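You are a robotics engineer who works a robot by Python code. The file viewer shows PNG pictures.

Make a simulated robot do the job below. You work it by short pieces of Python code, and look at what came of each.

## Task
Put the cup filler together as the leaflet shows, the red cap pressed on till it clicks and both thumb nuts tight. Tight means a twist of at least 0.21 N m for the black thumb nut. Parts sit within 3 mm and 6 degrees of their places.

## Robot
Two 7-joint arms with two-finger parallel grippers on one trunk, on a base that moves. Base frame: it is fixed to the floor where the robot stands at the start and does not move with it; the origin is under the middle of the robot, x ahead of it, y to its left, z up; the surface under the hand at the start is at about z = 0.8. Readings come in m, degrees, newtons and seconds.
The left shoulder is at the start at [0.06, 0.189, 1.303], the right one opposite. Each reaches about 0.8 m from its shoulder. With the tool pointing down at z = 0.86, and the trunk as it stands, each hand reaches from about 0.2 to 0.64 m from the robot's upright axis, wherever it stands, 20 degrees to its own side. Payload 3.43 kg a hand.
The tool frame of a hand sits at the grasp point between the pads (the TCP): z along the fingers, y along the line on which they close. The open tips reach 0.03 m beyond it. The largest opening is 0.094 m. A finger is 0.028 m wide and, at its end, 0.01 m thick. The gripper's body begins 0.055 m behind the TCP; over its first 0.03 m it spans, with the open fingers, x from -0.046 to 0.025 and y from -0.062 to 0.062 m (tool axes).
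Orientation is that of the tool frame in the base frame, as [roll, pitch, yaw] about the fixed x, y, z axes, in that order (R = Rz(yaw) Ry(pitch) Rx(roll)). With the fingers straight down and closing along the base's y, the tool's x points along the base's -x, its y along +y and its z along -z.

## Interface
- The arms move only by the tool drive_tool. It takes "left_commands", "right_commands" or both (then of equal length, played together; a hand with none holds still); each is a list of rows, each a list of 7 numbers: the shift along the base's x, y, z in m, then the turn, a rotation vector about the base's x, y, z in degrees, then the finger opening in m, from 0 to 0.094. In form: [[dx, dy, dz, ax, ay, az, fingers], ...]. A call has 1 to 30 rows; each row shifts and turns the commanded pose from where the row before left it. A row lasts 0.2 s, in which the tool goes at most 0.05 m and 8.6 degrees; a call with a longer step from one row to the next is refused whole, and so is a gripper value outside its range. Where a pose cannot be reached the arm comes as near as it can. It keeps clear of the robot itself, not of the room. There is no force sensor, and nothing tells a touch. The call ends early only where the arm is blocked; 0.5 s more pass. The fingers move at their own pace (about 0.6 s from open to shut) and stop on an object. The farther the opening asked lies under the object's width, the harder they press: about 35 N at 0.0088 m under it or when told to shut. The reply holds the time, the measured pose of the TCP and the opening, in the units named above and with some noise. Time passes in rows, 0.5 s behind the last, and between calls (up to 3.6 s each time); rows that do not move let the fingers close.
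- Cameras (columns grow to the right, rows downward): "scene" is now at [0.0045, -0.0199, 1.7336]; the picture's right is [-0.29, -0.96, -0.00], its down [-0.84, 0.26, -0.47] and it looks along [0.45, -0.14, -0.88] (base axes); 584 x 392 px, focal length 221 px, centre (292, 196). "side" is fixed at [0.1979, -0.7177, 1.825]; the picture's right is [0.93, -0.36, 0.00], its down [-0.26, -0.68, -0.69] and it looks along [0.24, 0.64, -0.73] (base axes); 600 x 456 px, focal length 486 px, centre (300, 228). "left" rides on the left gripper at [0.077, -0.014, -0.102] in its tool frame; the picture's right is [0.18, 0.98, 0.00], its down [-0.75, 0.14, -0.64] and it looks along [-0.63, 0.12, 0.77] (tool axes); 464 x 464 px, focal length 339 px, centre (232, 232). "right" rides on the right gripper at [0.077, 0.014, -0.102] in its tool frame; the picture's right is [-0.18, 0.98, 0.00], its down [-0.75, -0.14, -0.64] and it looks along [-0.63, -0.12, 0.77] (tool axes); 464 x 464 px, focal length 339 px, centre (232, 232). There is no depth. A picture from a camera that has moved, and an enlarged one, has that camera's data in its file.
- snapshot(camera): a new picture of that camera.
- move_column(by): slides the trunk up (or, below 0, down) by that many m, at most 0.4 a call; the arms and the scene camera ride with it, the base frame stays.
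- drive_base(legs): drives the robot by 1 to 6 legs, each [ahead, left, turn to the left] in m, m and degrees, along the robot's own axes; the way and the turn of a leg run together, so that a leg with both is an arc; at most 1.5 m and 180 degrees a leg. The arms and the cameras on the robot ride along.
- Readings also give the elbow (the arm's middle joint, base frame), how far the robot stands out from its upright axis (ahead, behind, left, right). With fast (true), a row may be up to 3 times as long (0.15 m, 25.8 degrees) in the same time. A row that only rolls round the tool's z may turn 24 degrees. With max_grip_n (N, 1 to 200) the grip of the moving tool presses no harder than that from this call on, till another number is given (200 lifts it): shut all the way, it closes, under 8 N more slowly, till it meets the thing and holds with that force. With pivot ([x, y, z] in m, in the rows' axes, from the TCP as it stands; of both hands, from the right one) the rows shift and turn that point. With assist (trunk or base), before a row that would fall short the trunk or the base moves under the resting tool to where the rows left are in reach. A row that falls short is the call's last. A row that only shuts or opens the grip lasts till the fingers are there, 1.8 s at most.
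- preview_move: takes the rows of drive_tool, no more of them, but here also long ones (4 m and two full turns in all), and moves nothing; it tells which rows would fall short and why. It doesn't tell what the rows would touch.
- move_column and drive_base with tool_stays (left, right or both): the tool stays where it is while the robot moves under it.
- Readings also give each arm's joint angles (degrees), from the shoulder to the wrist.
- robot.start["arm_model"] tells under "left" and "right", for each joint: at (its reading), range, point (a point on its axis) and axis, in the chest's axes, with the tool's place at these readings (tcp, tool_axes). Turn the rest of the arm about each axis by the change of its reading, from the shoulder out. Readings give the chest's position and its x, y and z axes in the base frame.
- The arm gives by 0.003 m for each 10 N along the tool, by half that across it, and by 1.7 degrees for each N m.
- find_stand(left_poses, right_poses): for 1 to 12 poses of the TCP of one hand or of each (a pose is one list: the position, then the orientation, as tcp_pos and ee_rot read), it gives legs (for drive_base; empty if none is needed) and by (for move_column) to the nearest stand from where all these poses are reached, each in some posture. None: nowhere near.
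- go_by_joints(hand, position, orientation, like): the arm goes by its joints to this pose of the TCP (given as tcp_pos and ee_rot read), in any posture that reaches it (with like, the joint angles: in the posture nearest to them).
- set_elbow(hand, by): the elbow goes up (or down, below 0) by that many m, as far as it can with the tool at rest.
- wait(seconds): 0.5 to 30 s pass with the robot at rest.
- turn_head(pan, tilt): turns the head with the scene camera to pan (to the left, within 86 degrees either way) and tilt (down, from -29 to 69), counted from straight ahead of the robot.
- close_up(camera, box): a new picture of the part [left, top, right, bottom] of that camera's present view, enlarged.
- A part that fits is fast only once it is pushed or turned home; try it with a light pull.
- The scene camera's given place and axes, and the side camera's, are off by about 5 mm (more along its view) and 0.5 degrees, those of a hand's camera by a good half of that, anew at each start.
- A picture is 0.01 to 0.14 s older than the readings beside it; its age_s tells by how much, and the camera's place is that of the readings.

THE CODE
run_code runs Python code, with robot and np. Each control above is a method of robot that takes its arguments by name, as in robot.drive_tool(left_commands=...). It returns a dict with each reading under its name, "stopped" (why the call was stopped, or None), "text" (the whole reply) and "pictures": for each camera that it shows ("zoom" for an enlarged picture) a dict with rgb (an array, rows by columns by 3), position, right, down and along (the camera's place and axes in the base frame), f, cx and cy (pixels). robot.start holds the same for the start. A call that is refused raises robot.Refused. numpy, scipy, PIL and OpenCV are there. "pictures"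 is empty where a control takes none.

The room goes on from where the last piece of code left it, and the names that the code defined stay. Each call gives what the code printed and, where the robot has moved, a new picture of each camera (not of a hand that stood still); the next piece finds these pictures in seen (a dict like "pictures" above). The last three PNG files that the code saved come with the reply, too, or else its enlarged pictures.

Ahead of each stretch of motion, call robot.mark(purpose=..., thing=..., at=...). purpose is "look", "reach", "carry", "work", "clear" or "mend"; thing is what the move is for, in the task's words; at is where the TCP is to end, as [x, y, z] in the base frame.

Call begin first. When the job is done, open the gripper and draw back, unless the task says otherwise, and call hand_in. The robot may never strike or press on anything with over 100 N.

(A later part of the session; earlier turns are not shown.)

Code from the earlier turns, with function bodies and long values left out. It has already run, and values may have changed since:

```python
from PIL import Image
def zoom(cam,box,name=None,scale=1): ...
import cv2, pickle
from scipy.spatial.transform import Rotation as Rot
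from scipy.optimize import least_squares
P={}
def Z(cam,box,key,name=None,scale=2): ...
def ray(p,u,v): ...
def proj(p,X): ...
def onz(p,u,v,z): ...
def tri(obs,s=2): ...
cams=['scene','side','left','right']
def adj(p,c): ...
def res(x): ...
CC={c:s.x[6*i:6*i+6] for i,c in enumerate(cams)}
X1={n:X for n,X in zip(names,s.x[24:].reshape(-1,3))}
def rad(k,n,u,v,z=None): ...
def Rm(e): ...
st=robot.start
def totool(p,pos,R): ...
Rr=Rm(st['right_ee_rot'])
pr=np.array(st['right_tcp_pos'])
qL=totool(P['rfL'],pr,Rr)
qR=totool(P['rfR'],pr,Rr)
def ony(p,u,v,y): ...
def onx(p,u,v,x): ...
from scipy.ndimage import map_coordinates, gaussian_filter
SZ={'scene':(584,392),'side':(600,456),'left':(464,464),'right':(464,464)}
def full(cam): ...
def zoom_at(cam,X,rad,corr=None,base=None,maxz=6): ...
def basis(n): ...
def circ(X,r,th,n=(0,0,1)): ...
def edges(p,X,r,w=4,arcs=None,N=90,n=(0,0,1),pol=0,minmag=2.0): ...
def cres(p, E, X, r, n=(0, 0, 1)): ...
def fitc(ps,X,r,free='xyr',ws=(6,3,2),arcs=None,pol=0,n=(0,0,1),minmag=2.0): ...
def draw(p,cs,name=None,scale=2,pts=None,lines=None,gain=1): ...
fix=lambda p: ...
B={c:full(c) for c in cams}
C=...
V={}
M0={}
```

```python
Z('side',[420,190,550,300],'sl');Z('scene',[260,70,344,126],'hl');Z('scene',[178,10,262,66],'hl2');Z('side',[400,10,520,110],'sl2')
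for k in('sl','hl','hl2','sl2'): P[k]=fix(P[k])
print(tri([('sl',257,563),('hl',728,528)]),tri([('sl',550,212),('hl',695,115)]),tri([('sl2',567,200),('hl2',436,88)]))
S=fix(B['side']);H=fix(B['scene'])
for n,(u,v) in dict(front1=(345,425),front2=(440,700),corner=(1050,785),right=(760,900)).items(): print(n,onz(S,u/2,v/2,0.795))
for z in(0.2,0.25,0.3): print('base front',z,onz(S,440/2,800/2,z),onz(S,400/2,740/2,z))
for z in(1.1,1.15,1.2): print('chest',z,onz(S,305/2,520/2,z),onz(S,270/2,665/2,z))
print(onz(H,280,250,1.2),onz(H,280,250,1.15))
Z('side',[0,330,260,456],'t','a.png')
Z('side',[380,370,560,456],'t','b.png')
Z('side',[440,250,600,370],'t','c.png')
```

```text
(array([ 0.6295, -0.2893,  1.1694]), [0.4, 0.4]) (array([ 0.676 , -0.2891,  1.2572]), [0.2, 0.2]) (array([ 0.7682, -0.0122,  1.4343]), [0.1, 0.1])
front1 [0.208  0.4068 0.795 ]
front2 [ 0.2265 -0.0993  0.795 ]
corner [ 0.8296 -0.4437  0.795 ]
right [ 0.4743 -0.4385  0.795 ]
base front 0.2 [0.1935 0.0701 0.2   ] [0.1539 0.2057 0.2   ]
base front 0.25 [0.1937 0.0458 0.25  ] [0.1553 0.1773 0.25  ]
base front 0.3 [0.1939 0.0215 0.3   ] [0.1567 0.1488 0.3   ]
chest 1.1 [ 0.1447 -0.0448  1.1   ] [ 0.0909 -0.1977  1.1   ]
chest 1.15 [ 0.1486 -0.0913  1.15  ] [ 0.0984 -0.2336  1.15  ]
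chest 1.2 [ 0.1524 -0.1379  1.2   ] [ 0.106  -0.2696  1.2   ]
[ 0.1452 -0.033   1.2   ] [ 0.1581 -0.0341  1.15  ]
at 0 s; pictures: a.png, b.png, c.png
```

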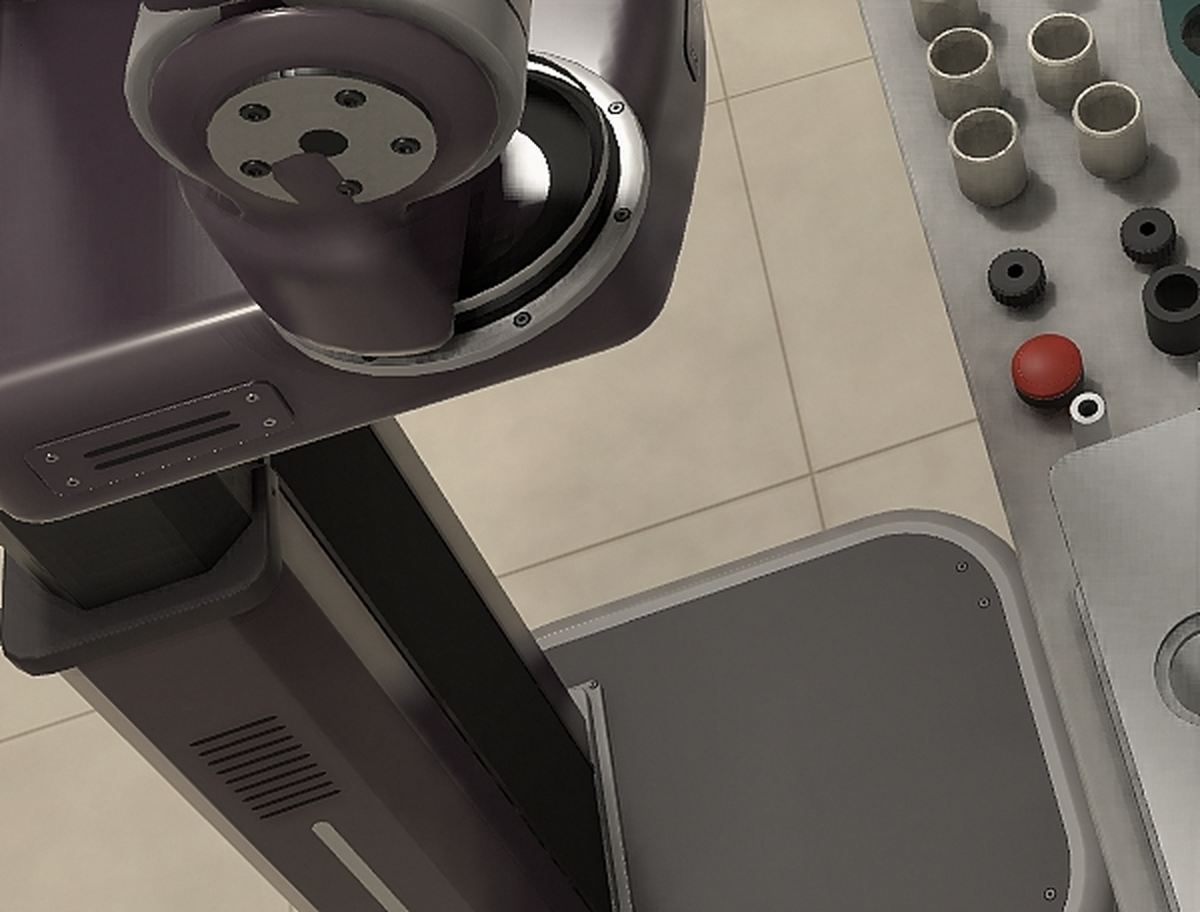

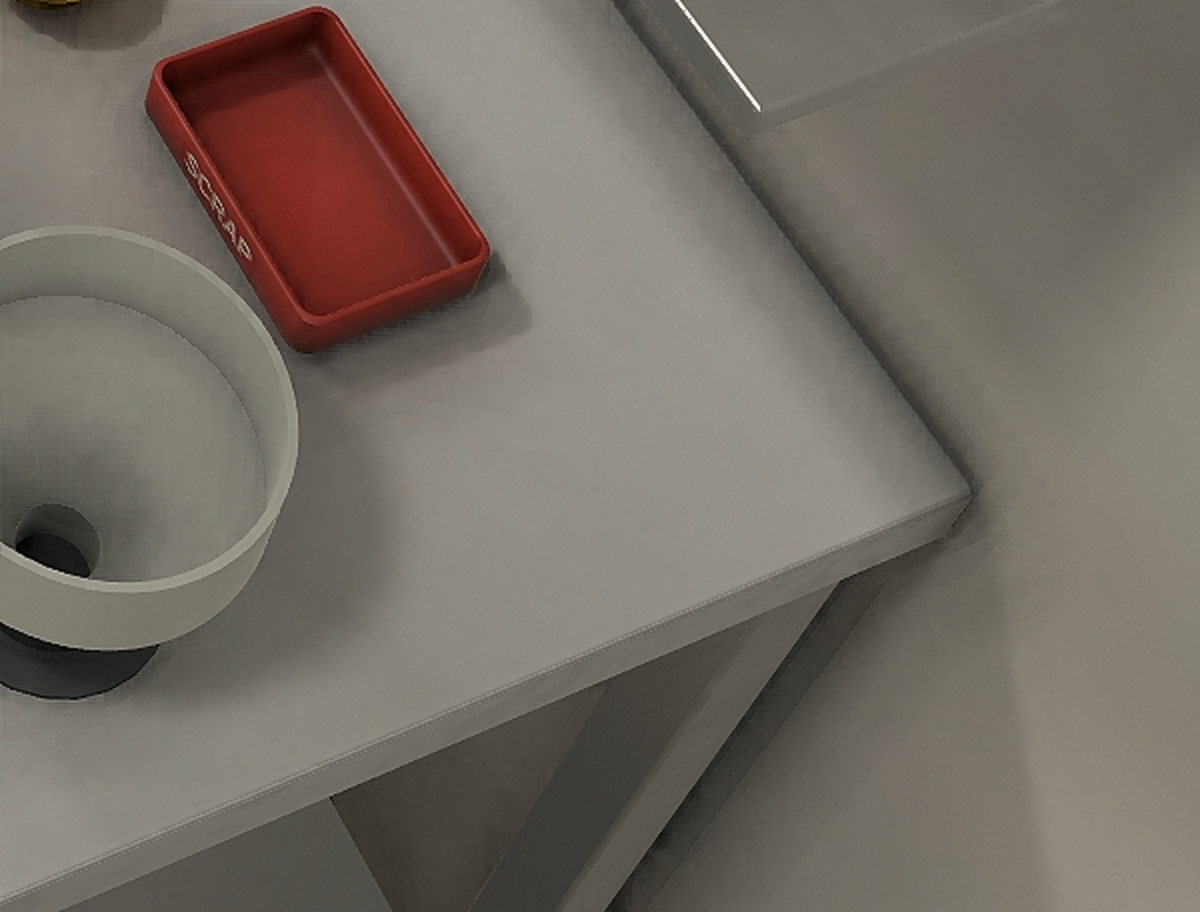

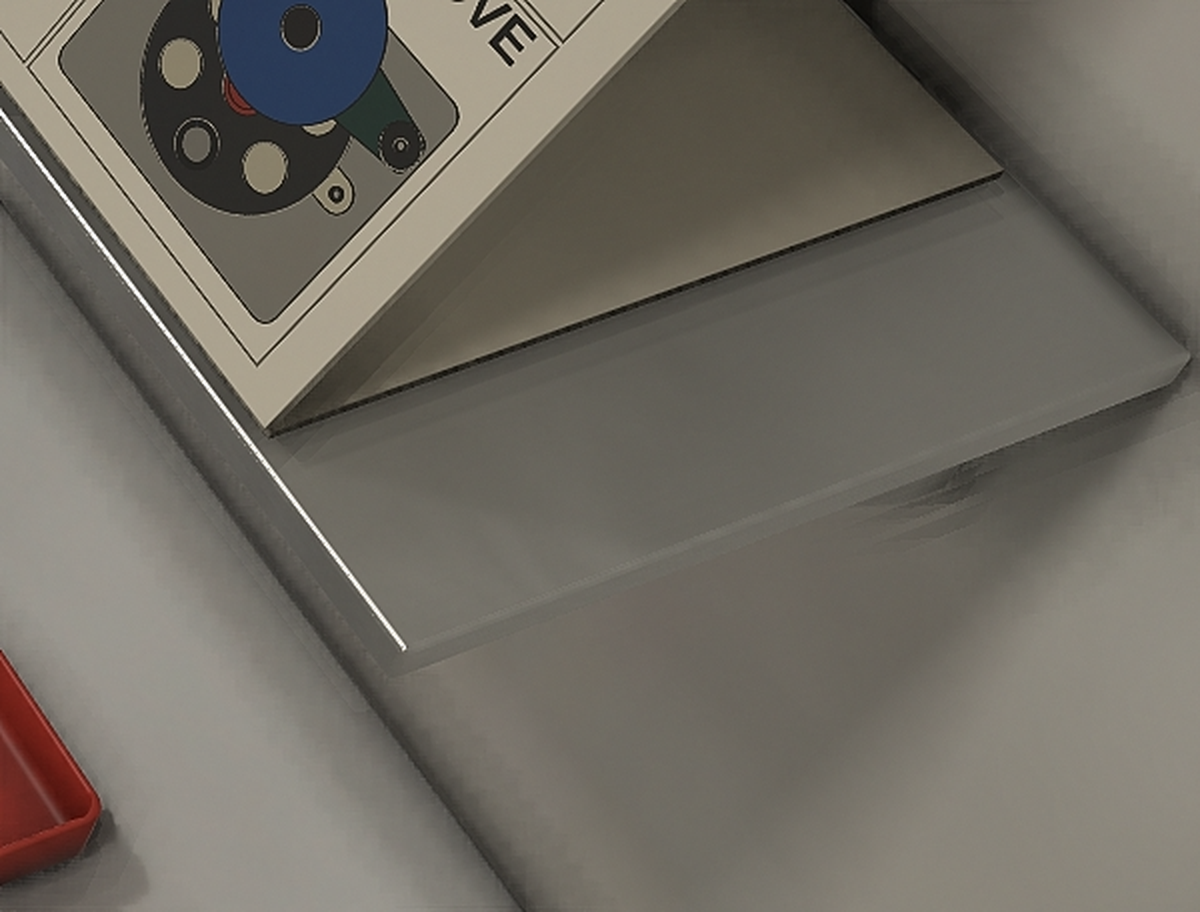

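```python
from scipy.spatial.transform import Slerp
R0=np.diag([-1.,1,-1])
def RZ(d): return Rot.from_euler('z',d,degrees=True).as_matrix()
def RV(ax,d): ax=np.array(ax,float); return Rot.from_rotvec(ax/np.linalg.norm(ax)*np.radians(d)).as_matrix()
def ORI(psi,tilt=0,head=0):
    # fingers down, turned psi about z; then leaned so that the fingers point toward heading 'head'
    h=np.radians(head); return RV([np.sin(h),-np.cos(h),0],tilt)@RZ(psi)@R0
def rv(Ra,Rb): return np.degrees(Rot.from_matrix(Rb@Ra.T).as_rotvec())
CMD={h:dict(p=np.array(st[h+'_tcp_pos'],float),R=R0.copy(),g=0.094) for h in('left','right')}
def pv(hand,poses):
    p,R=CMD[hand]['p'],CMD[hand]['R'];rows=[]
    for q,S in poses:
        rows.append([float(x) for x in np.r_[np.array(q)-p,rv(R,S),CMD[hand]['g']]]);p,R=np.array(q),S
    return robot.preview_move(**{hand+'_commands':rows})['text']
print(pv('right',[([.391,-.0756,.875],ORI(0)),([.391,-.0756,1.03],ORI(0)),([.273,-.312,1.03],ORI(0)),([.273,-.312,.945],ORI(0))]))
print(pv('left',[([.27,.42,1.22],ORI(45))]))
print(pv('left',[([.45,.127,1.0],ORI(90,20,0)),([.626,.127,.838],ORI(90,20,0))]))
print(pv('left',[([.45,.127,1.0],ORI(-90,20,0)),([.626,.127,.838],ORI(-90,20,0))]))
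print(pv('right',[([.45,-.15,1.0],ORI(0,25,0)),([.63,-.15,.84],ORI(0,25,0))]))
print(pv('right',[([.45,-.1,1.0],ORI(13,45,13)),([.69,-.038,.835],ORI(13,45,13))]))
```

```text
every row is in reach
every row is in reach
left hand would fall short: row 2 (row 2: joint 5 at its end (1 is at the shoulder); short by 0.022 m and 0.0 degrees; another posture of the arm reaches the last pose; with assist the robot looks for a place from which the rows are in reach)
every row is in reach
every row is in reach
right hand would fall short: row 1, 2 (row 1: joint 2, 3, 5 at its end (1 is at the shoulder); short by 0.066 m and 11.0 degrees; the last pose is in reach with the trunk moved by -0.1 m; with assist the robot looks for a place from which the rows are in reach)
at 0 s; pictures: scene, side
```

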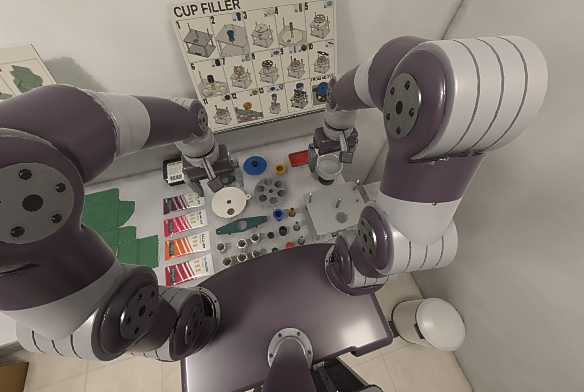

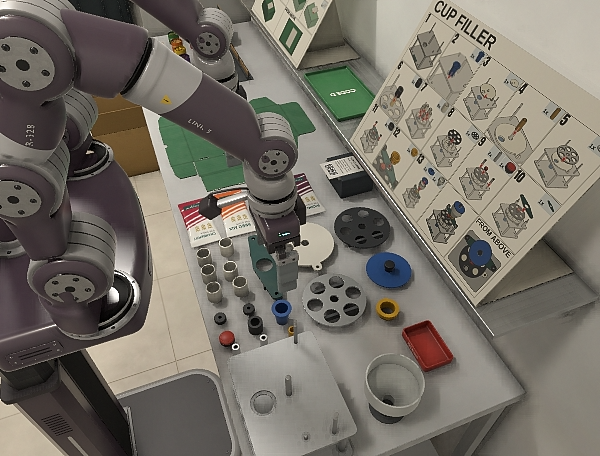

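```python
LOG=[]
def plan(hand,wps,blend=0.03,v=0.04,w=7.5,acc=0.34,end=0.25):
    c=CMD[hand]; pts=[(c['p'].copy(),c['R'].copy(),c['g'])]
    for q in wps:
        pts.append((np.array(q[0],float),pts[-1][1] if len(q)<2 or q[1] is None else q[1],pts[-1][2] if len(q)<3 or q[2] is None else q[2]))
    def lerp(a,b,t):
        return (a[0]+(b[0]-a[0])*t,Rot.from_rotvec(np.radians(rv(a[1],b[1]))*t).as_matrix()@a[1],a[2]+(b[2]-a[2])*t)
    dense=[pts[0]];cur=pts[0]
    for i in range(1,len(pts)):
        if i<len(pts)-1:
            l1=np.linalg.norm(pts[i][0]-pts[i-1][0])+1e-9;l2=np.linalg.norm(pts[i+1][0]-pts[i][0])+1e-9
            bl=blend[i-1] if hasattr(blend,'__len__') else blend
            a=lerp(pts[i],pts[i-1],min(bl/l1,.5));b=lerp(pts[i],pts[i+1],min(bl/l2,.5))
            dense+=[lerp(cur,a,t) for t in np.linspace(0,1,41)[1:]]
            dense+=[lerp(lerp(a,pts[i],t),lerp(pts[i],b,t),t) for t in np.linspace(0,1,21)[1:]];cur=b
        else: dense+=[lerp(cur,pts[i],t) for t in np.linspace(0,1,41)[1:]]
    ds=np.array([max(np.linalg.norm(b[0]-a[0])/v,np.linalg.norm(rv(a[1],b[1]))/w,1e-7) for a,b in zip(dense,dense[1:])])
    S=np.r_[0,np.cumsum(ds)];L=S[-1]
    n=1
    while True:
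        k=np.arange(n); sp=np.minimum(1,np.minimum(acc*(k+1),end*(n-k)))
        if sp.sum()>=L: break
        n+=1
    ss=np.cumsum(sp)*L/sp.sum(); out=[]
    for s_ in ss:
        j=min(np.searchsorted(S,s_-1e-12),len(S)-1);j=max(j,1)
        out.append(lerp(dense[j-1],dense[j],np.clip((s_-S[j-1])/(S[j]-S[j-1]),0,1)))
    out[-1]=pts[-1]
    return out
def rows_of(hand,seq):
    p,R=CMD[hand]['p'],CMD[hand]['R'];rows=[]
    for q,S,g in seq:
        rows.append([float(x) for x in np.r_[q-p,rv(R,S),np.clip(g,0,.094)]]);p,R=q,S
    return rows
LAST={}
def run(seqs,preview=True,quiet=False,**kw):
    global LAST
    n=max(len(s) for s in seqs.values())
    seqs={h:s+[s[-1]]*(n-len(s)) for h,s in seqs.items()}
    for i in range(0,n,30):
        args={h+'_commands':rows_of(h,s[i:i+30]) for h,s in seqs.items()}
        if preview:
            t=robot.preview_move(**args)['text']
            if 'every row is in reach' not in t: raise RuntimeError('preview: '+t)
        r=robot.drive_tool(**args,**kw); LAST=r
        for h,s in seqs.items():
            q,S,g=s[i:i+30][-1]; CMD[h]=dict(p=q.copy(),R=S.copy(),g=g)
            pic=r['pictures'].get(h)
            LOG.append(dict(h=h,cmd=dict(CMD[h]),pos=np.array(r[h+'_tcp_pos']),R=Rm(r[h+'_ee_rot']),g=r[h+'_opening'],pic={k:v for k,v in pic.items() if k!='rgb'} if pic else None,J=r[h+'_joint angles']))
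            if not quiet: print(h,'t',r['clock'],'cmd',q,'read-cmd mm',np.round((LOG[-1]['pos']-q)*1000,1),'rot',np.round(rv(S,LOG[-1]['R']),2),'open',r[h+'_opening'],'J',r[h+'_joint angles'])
        if r['stopped']:
            print('STOPPED',r['stopped'],r['text']); raise RuntimeError('stopped')
    return r
def go(hand,wps,kw={},**k): return run({hand:plan(hand,wps,**k)},**kw)
def mark(purpose,thing,at): robot.mark(purpose=purpose,thing=thing,at=[float(x) for x in at])
mark('reach','blue spout',[.3914,-.0756,.875])
r=run({'right':plan('right',[([.3914,-.0756,1.02],None,.068),([.3914,-.0756,.92],)],blend=.06),
       'left':plan('left',[([.34,.25,1.26],),([.27,.42,1.26],)],blend=.08)})
print(r['text'])
print(r['pictures']['right']['position'],r['pictures']['left']['position'])
```

```text
right t 3.6 cmd [ 0.3914 -0.0756  0.92  ] read-cmd mm [-1.4 -0.3 -0.5] rot [0.1 0.2 0.3] open 0.0677 J [-18.8, 49.4, 33.9, 89.8, 1.4, 6.9, 17.2]
left t 3.6 cmd [0.27 0.42 1.26] read-cmd mm [-0.6  1.5  0.5] rot [-0.1  0.  -0. ] open 0.0941 J [48.1, 5.8, 4.8, 118.6, -0.1, 50.9, -48.0]
clock: 3.6
left_tcp_pos: [0.2694, 0.4215, 1.2605]
left_ee_rot: [-179.9, 0.0, 180.0]
left_opening: 0.0941
left_joint angles: [48.1, 5.8, 4.8, 118.6, -0.1, 50.9, -48.0]
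left_elbow: [0.1119, 0.2497, 1.6128]
right_tcp_pos: [0.39, -0.0759, 0.9195]
right_ee_rot: [179.9, -0.2, -179.7]
right_opening: 0.0677
right_joint angles: [-18.8, 49.4, 33.9, 89.8, 1.4, 6.9, 17.2]
right_elbow: [0.3277, -0.0993, 1.3885]
left joints allow a turn about the tool's z of: [120.0, -220.0]
right joints allow a turn about the tool's z of: [150.0, -190.0]
trunk travel left (down, up): [-0.875, 0.115]
robot x, y, heading: [0.0002, -0.0013, 0.2]
stands out: [0.438, 0.23, 0.483, 0.271]
chest position: [0.0013, 0.0009, 1.3016]
chest axes: [[1.0, 0.0, -0.0011], [0.0, 1.0, -0.0008], [0.0011, 0.0008, 1.0]]
head pan, tilt: [-16.9, 62.0]
Traceback (most recent call last):
  File "code15", line 61, in <module>
    print(r['pictures']['right']['position'],r['pictures']['left']['position'])
          ~~~~~~~~~~~~~^^^^^^^^^
KeyError: 'right'
at 4 s; pictures: scene, right, left, side
```

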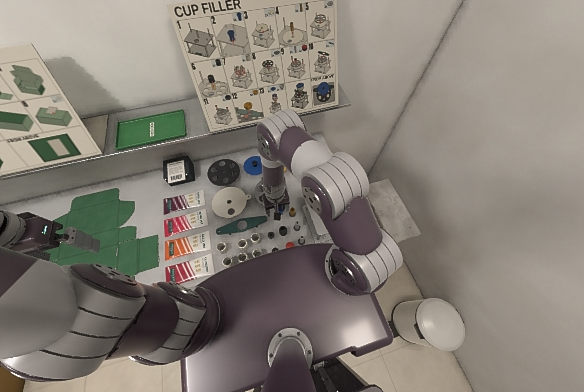

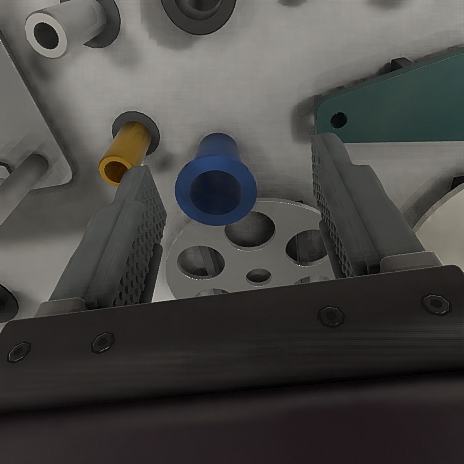

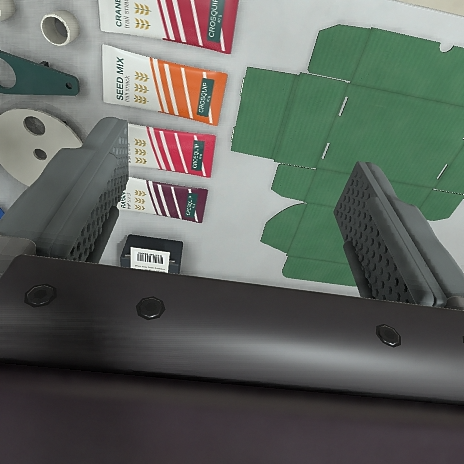

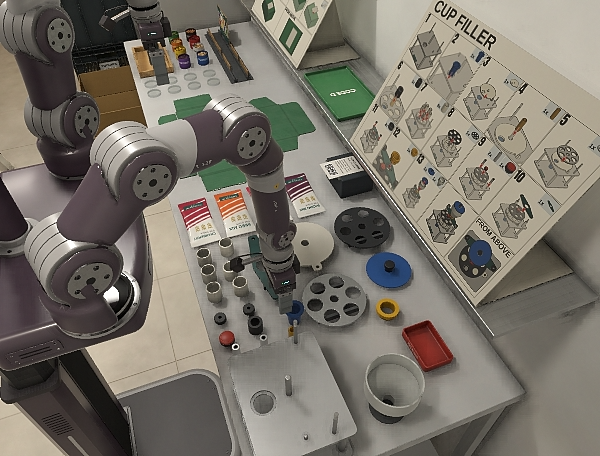

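```python
def camR(p): 
    M=np.stack([p['right'],p['down'],p['along']],1);u,s,vt=np.linalg.svd(M);return u@vt
b=full('right');l=LOG[0]
for p,pos,R in[(B['right'],pr,Rr),(b,l['pos'],l['R']),(b,l['cmd']['p'],l['cmd']['R']),(B['left'],np.array(st['left_tcp_pos']),Rm(st['left_ee_rot'])),(full('left'),LOG[1]['pos'],LOG[1]['R'])]:
    print(R.T@(p['position']-pos)*1000,np.degrees(Rot.from_matrix(R.T@camR(p)).as_euler('xyz')))
print(full('scene')['position'],B['scene']['position'],full('scene')['along'],B['scene']['along'])
Z('right',[90,100,270,280],'t','a.png')
Z('right',[270,100,450,280],'t2','b.png')
Z('right',[0,0,160,160],'t3','c.png')
```

```text
[ 78.5742  15.3481 -99.71  ] [-40.0699  -0.1059 100.4759]
[  77.9803   14.684  -101.6029] [-39.8337  -0.0797 100.6193]
[  79.1   13.8 -101.4] [-39.6187  -0.0183 100.3193]
[  75.8231  -13.477  -101.4091] [-39.8397   0.16    79.3827]
[  78.8     -14.0794 -102.7756] [-39.847    0.0742  79.5156]
[ 0.0052 -0.0177  1.7337] [ 0.0045 -0.0199  1.7336] [ 0.4486 -0.1373 -0.8832] [ 0.4489 -0.1362 -0.8832]
at 4 s; pictures: a.png, b.png, c.png
```

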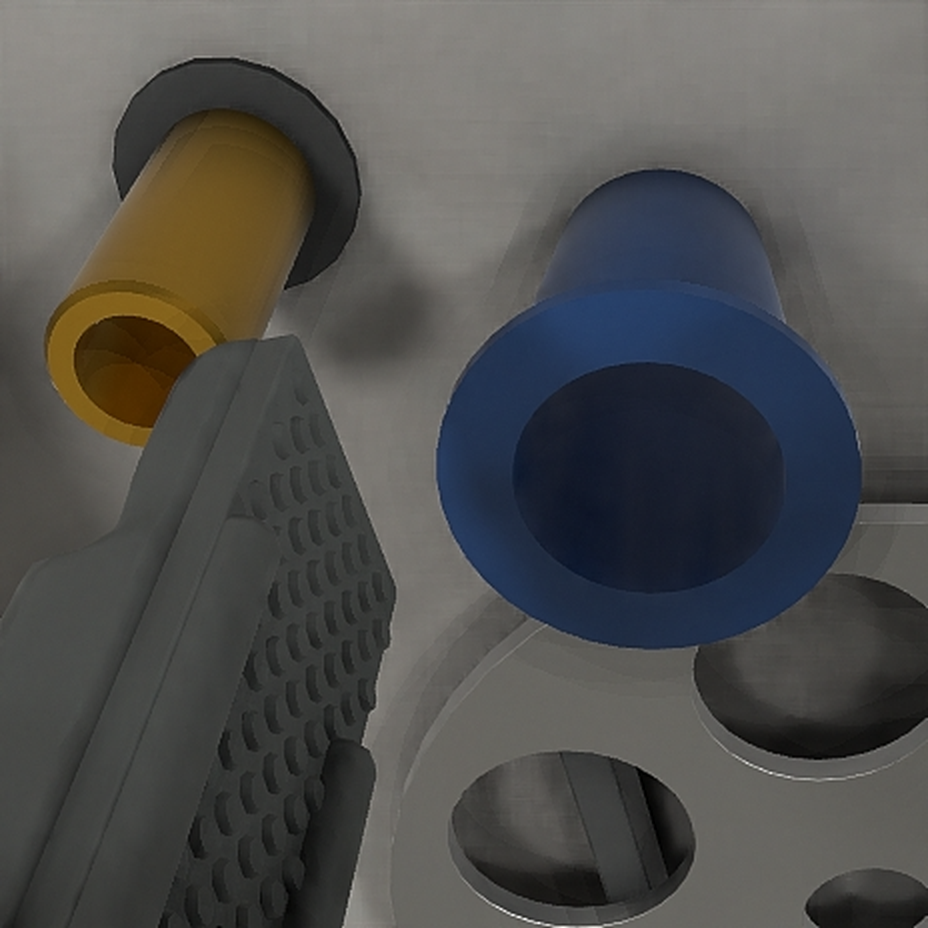

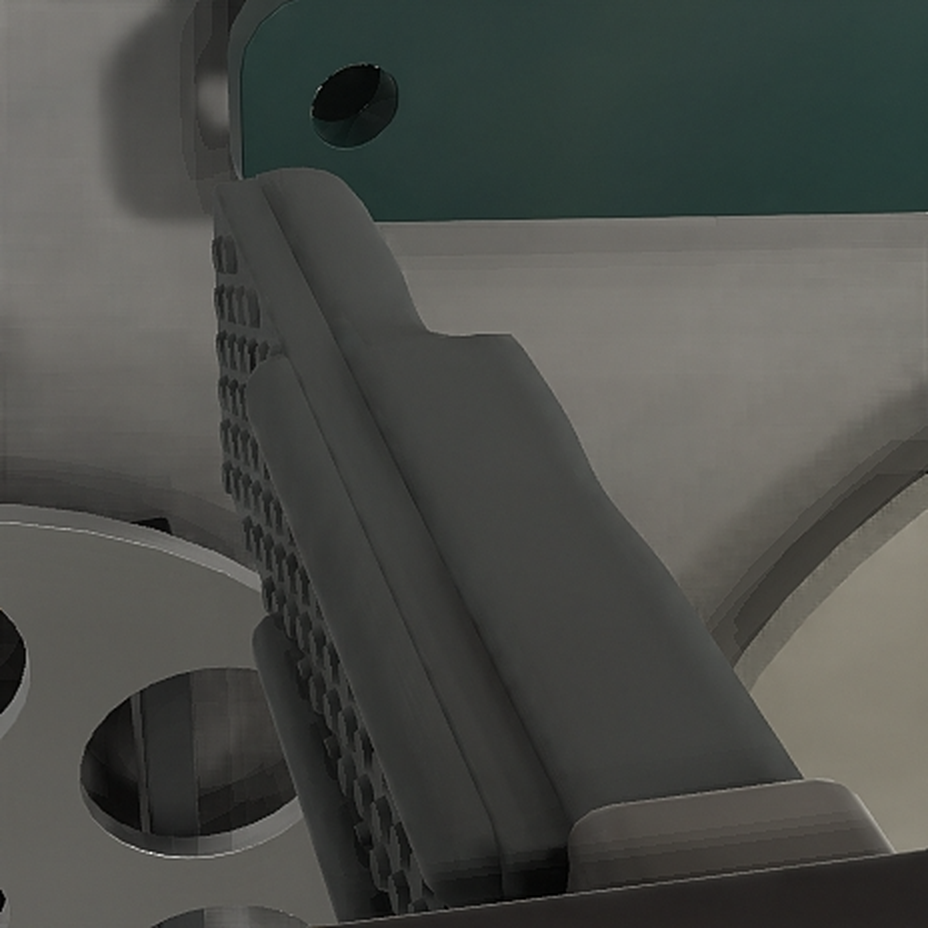

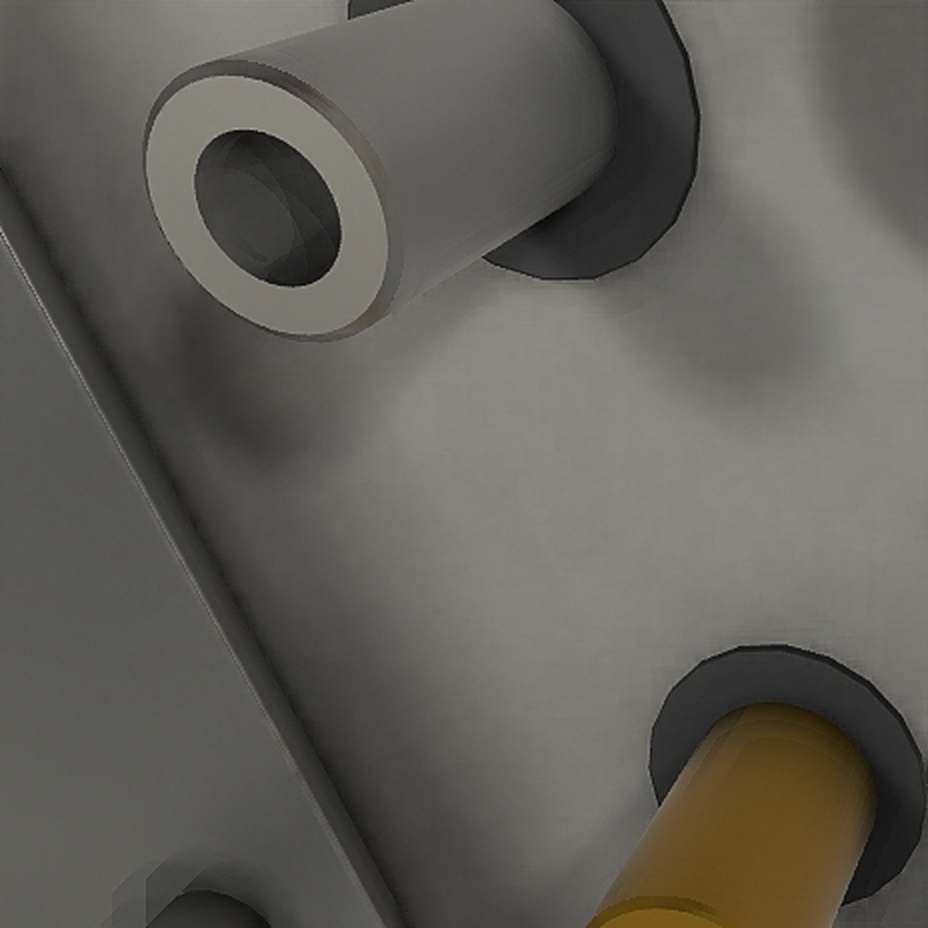

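```python
# corrections in camera frame
DC={}
for c in cams:
    Rc=camR(B[c]); DC[c]=np.r_[Rc.T@CC[c][:3],Rc.T@CC[c][3:]]
def adjc(p,d):
    Rc=camR(p); Rn=Rc@Rot.from_rotvec(d[3:]).as_matrix()
    q=dict(p); q['position']=p['position']+Rc@d[:3]; q['right'],q['down'],q['along']=Rn.T
    return q
fix=lambda p: adjc(p,DC[p['cam']])
G={'right':(np.array([77.4,14.4,-101.6])/1000,Rm([-39.85,0,100.55])),'left':(np.array([77.4,-14.4,-101.6])/1000,Rm([-39.85,0,79.45]))}
def tool(p):
    g,Rg=G[p['cam']]; R=camR(p)@Rg.T; return p['position']-R@g,R
CIR={n:[M0[n][0].copy(),M0[n][1]] for n in M0}
OBS=[]
def strip(p): return {k:v for k,v in p.items() if k not in('rgb','_g')}
use0=['white_ci','white_h','grey_ci','blue_i','brass_i','hub_i','spA_i','spB_i','nutA_i','nutB_i','bridge_L','bridge_R','bridge','hole','shaft','postL','postR','collar','black_ci','white_e']+['cup%d_i'%i for i in range(1,7)]+['grey_h%d'%i for i in range(6)]
CIR['white_h']=[X1['white_hole'].copy(),.0166]
for n in use0:
    for p in V[n]:
        X,r,Es,q=fitc([fix(p)],CIR[n][0],CIR[n][1],'xy',ws=(3,2,1.5))
        if q[0]>=30: OBS.append((n,strip(p),Es[0]))
def see(cam,n,X=None,r=None,free='xy',zoomf=1.6,ws=(14,7,3,2),arcs=None,pol=0,keep=True,name=None,base=None,nrm=(0,0,1),minmag=2.0,gain=1):
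    X=CIR[n][0] if X is None else np.array(X,float); r=CIR[n][1] if r is None else r
    p=zoom_at(cam,X,max(r*zoomf,r+.004),fix,base); q=fix(p)
    Xf,rf,Es,qq=fitc([q],X,r,free,ws=ws,arcs=arcs,pol=pol,n=nrm,minmag=minmag)
    if keep and qq[0]>=25:
        if n not in CIR: CIR[n]=[Xf.copy(),rf]
        OBS.append((n,strip(p),Es[0]))
    print(n,cam,Xf,'d',round(rf*2000,2),'off',np.round((Xf-X)*1000,2),qq,len(Es[0]))
    TH.append(draw(q,[(Xf,rf,nrm)],name,2 if name else 1,gain=gain))
    return Xf,rf
TH=[]
def sheet(name='a.png',cols=3):
    global TH
    ims=[cv2.resize(t,(int(t.shape[1]*464/t.shape[0]),464),interpolation=cv2.INTER_AREA) for t in TH]; TH=[]
    Wd=max(i.shape[1] for i in ims); cols=min(cols,len(ims)); rows=(len(ims)+cols-1)//cols
    S=np.zeros((rows*464,cols*Wd,3),np.uint8)
    for k,i in enumerate(ims): S[(k//cols)*464:(k//cols+1)*464,(k%cols)*Wd:(k%cols)*Wd+i.shape[1]]=i
    Image.fromarray(S).save(name)
b=full('right');print(tool(b)[0],CMD['right']['p'],rv(R0,tool(b)[1]))
for n in['blue_i','blue','brass_i','spA_i','bridge_R','grey_h3','grey_h4','grey_ci','grey_h2']: see('right',n,base=b)
sheet()
```

```text
[ 0.3893 -0.0758  0.9195] [ 0.3914 -0.0756  0.92  ] [0.0239 0.2308 0.2307]
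blue_i right [ 0.3914 -0.0757  0.85  ] d 31.29 off [-0.02 -0.13  0.  ] (0, 9) 5
blue right [ 0.3914 -0.0755  0.8496] d 48.76 off [0. 0. 0.] (0, 9) 5
brass_i right [ 0.3959 -0.14    0.8486] d 14.01 off [0.12 0.41 0.  ] (5, 0.79) 11
spA_i right [ 0.3252 -0.141   0.8556] d 9.82 off [ 0.12 -0.45  0.  ] (10, 0.46) 16
bridge_R right [ 0.3995 -0.011   0.8201] d 9.83 off [-1.01 -1.47  0.  ] (49, 0.5) 89
grey_h3 right [ 0.4797 -0.0768  0.8168] d 39.97 off [ 1.21 -1.83  0.  ] (28, 0.66) 51
grey_h4 right [ 0.506  -0.1226  0.8167] d 39.93 off [ 1.21 -2.42  0.  ] (33, 0.5) 55
grey_ci right [ 0.5321 -0.077   0.8168] d 22.65 off [ 1.26 -2.19  0.  ] (39, 1.23) 80
grey_h2 right [ 0.5056 -0.0314  0.8169] d 39.94 off [ 1.06 -1.87  0.  ] (35, 0.55) 62
at 4 s; pictures: a.png
```

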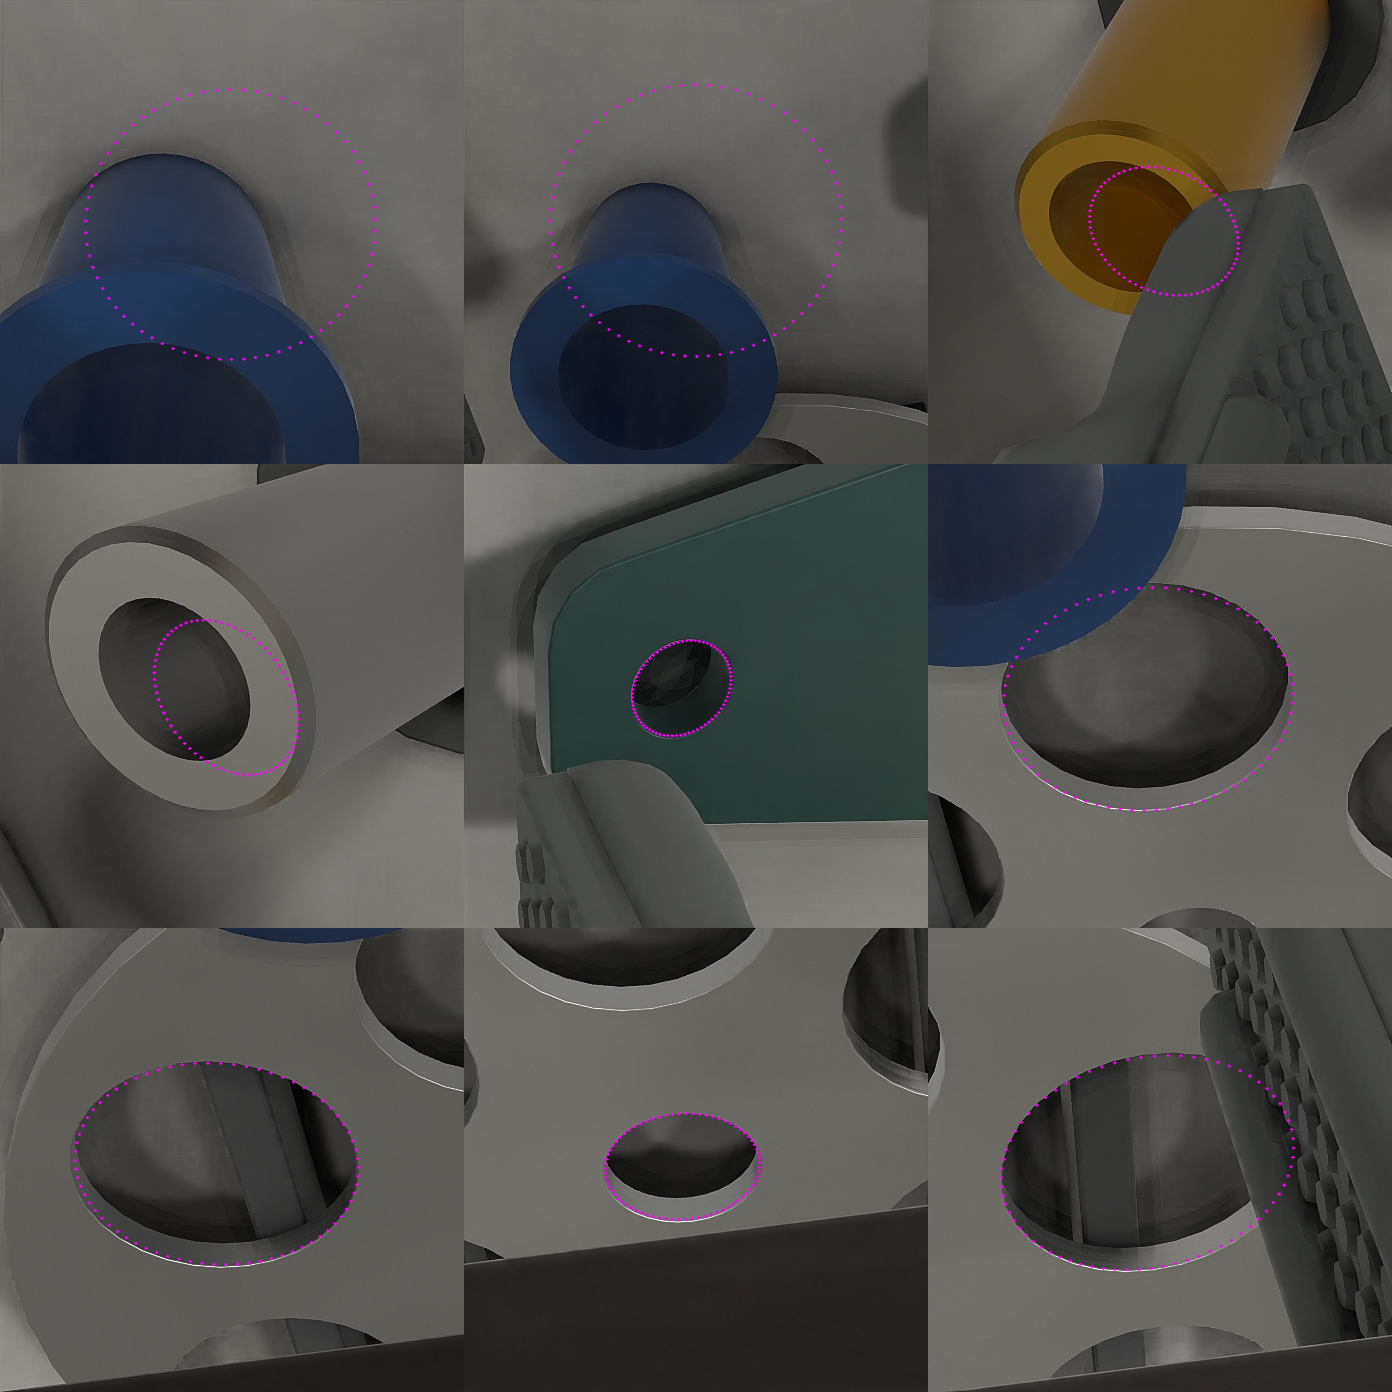

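```python
Z('side',[240,270,340,346],'t','a.png')
Z('scene',[235,180,333,246],'t2','b.png')
Z('right',[130,100,310,280],'t3','c.png')
```

```text
at 4 s; pictures: a.png, b.png, c.png
```

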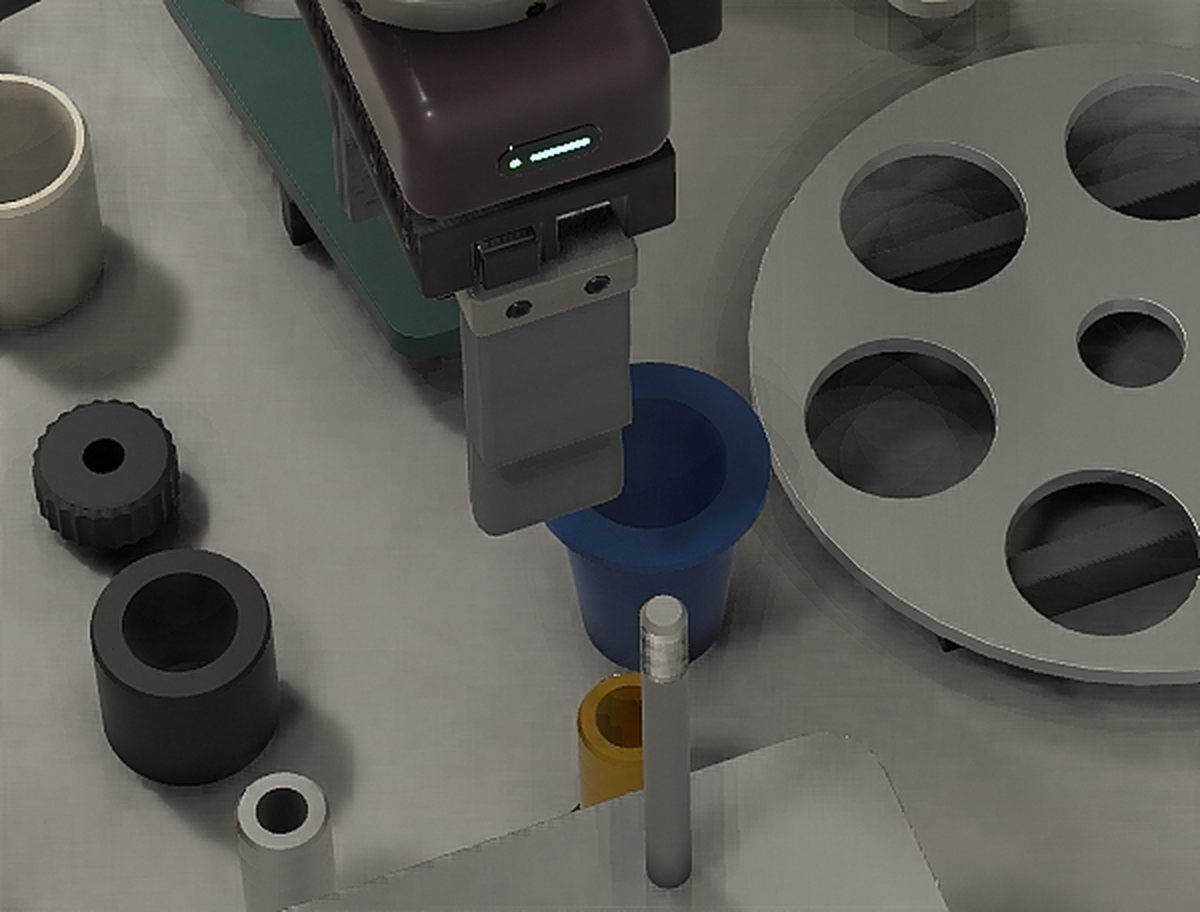

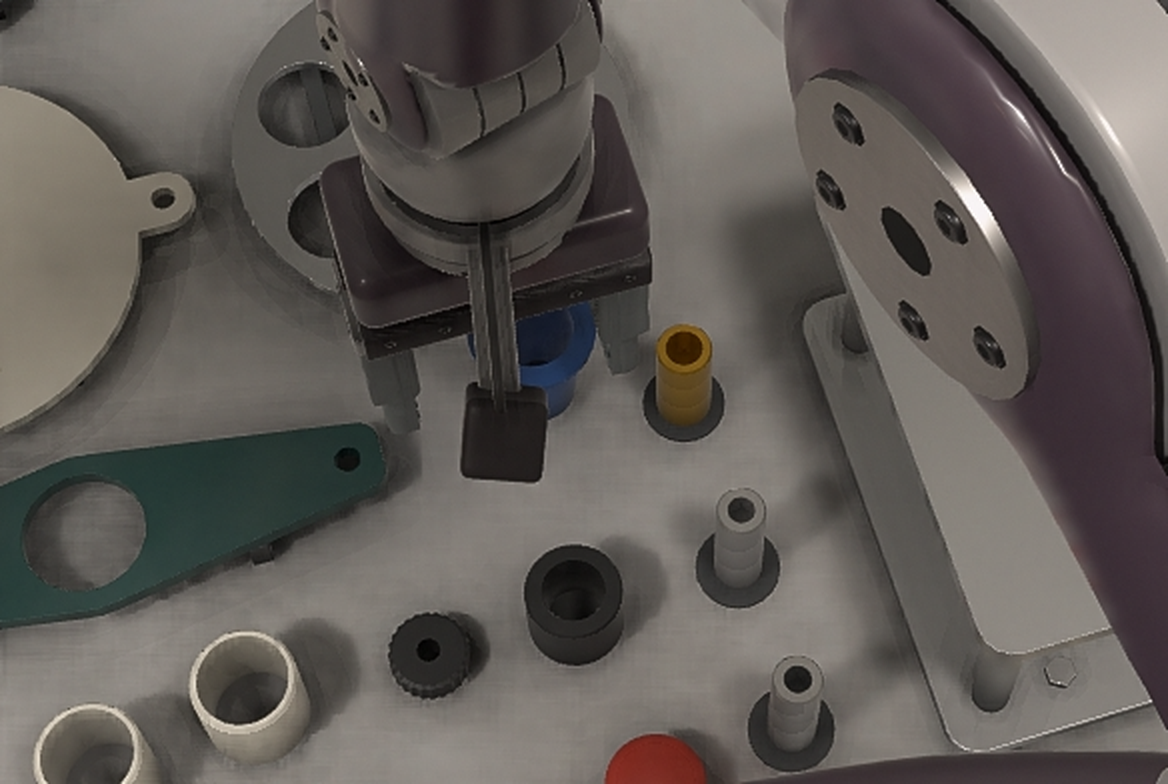

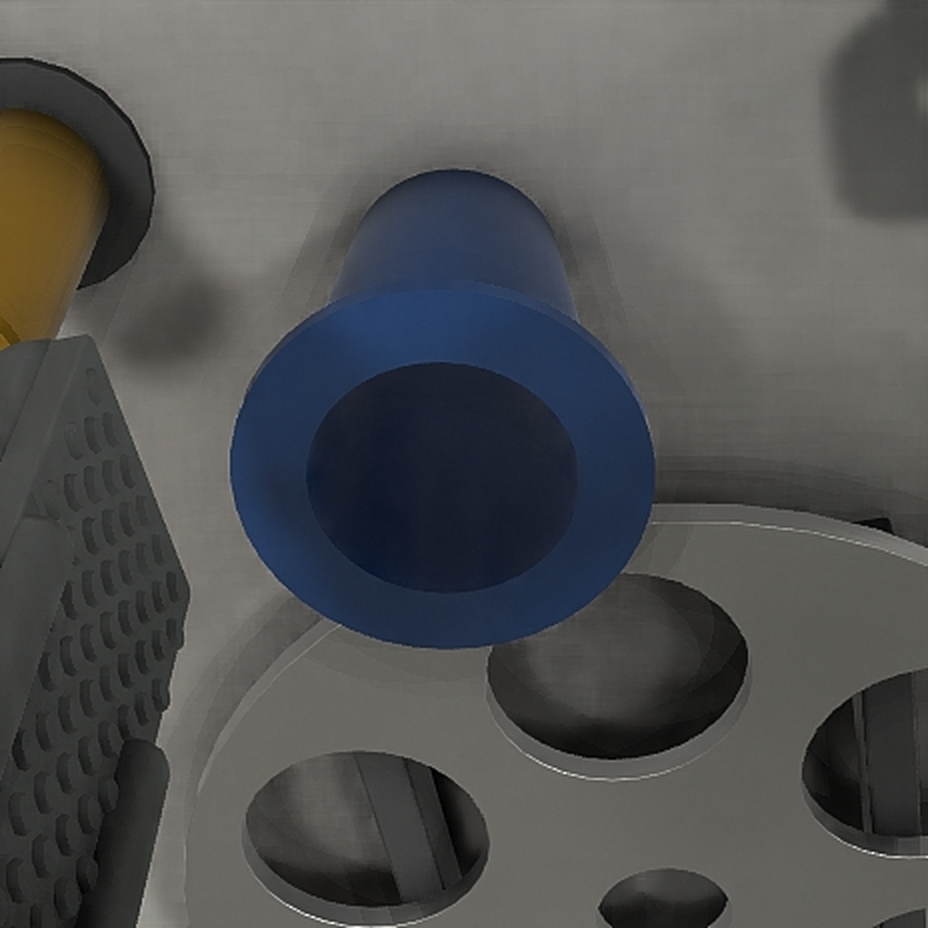

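```python
Xn=onz(fix(P['t3']),442/2,475/2,0.85);print(Xn)
OBS=[o for o in OBS if not(o[1]['cam']=='right' and o[1]['position'][2]<1.1)]
def seed(cam,n,r,X,span=0.006,step=0.0005,arcs=None,base=None):
    # coarse search for a circle round X
    p=fix(zoom_at(cam,X,r+span*1.6,fix,base,maxz=3))
    g=[gaussian_filter(p['rgb'][...,c].astype(float),1.2) for c in range(3)]
    gx=np.stack([np.gradient(a,axis=1) for a in g]);gy=np.stack([np.gradient(a,axis=0) for a in g])
    th=np.linspace(0,2*np.pi,60,endpoint=False)
    if arcs: d=np.degrees(th); th=th[np.any([((d-a)%360)<=((b_-a)%360) for a,b_ in arcs],0)]
    uv=proj(p,circ(X,r,th));t=proj(p,circ(X,r,th+1e-3))-uv;t/=np.linalg.norm(t,axis=1)[:,None]
    best=(-1,None);H,W=g[0].shape
    for dx in np.arange(-span,span+1e-9,step):
        for dy in np.arange(-span,span+1e-9,step):
            Y=np.array(X)+[dx,dy,0];uv=proj(p,circ(Y,r,th));u=np.clip(uv[:,0].astype(int),0,W-1);v=np.clip(uv[:,1].astype(int),0,H-1)
            s=np.sqrt(np.linalg.norm(gx[:,v,u]*t[:,1]-gy[:,v,u]*t[:,0],axis=0)).mean()
            if s>best[0]: best=(s,Y)
    return best[1]
def find(cam,n,X=None,r=None,span=0.005,base=None,ws=(7,3,2),**k):
    X=CIR[n][0] if X is None else np.array(X,float); r=CIR[n][1] if r is None else r
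    base=base or full(cam)
    Y=seed(cam,n,r,X,span,max(0.0004,span/14),k.get('arcs'),base)
    Xf,rf=see(cam,n,Y,r,base=base,ws=ws,**k); print('    from expected',np.round((Xf-X)*1000,2))
    return Xf,rf
b=full('right')
find('right','blue2_i',Xn,CIR['blue_i'][1],base=b)
see('side','blue2_i',CIR['blue2_i'][0],arcs=[(250,80)])
for n in['brass_i','spA_i','bridge_R']: find('right',n,base=b)
for n in['grey_h3','grey_h4','grey_ci','grey_h2']: find('right',n,base=b,free='xyr')
sheet()
```

```text
[ 0.4174 -0.0901  0.85  ]
blue2_i right [ 0.4184 -0.0901  0.85  ] d 31.29 off [-0.06  0.25  0.  ] (32, 0.37) 44
    from expected [0.94 0.05 0.  ]
blue2_i side [ 0.4186 -0.0881  0.85  ] d 31.29 off [0.24 1.95 0.  ] (42, 0.13) 48
brass_i right [ 0.3947 -0.1436  0.8486] d 14.01 off [-0.1  -0.17  0.  ] (38, 0.55) 66
    from expected [-1.1  -3.17  0.  ]
spA_i right [ 0.3232 -0.1442  0.8556] d 9.82 off [-0.01 -0.16  0.  ] (24, 0.57) 45
    from expected [-1.81 -3.56  0.  ]
bridge_R right [ 0.3995 -0.011   0.8201] d 9.83 off [-0.02 -0.08  0.  ] (49, 0.56) 88
    from expected [-1.02 -1.48  0.  ]
grey_h3 right [ 0.4756 -0.0768  0.8168] d 39.28 off [0.51 0.01 0.  ] (47, 0.13) 50
    from expected [-2.89 -1.79  0.  ]
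grey_h4 right [ 0.506  -0.123   0.8167] d 40.54 off [ 0.2  -0.18  0.  ] (77, 0.22) 89
    from expected [ 1.2  -2.78  0.  ]
grey_ci right [ 0.5325 -0.077   0.8168] d 23.32 off [0.67 0.01 0.  ] (71, 0.29) 87
    from expected [ 1.67 -2.19  0.  ]
grey_h2 right [ 0.5056 -0.031   0.8169] d 40.74 off [0.05 0.41 0.  ] (53, 0.37) 71
    from expected [ 1.05 -1.39  0.  ]
at 4 s; pictures: a.png
```

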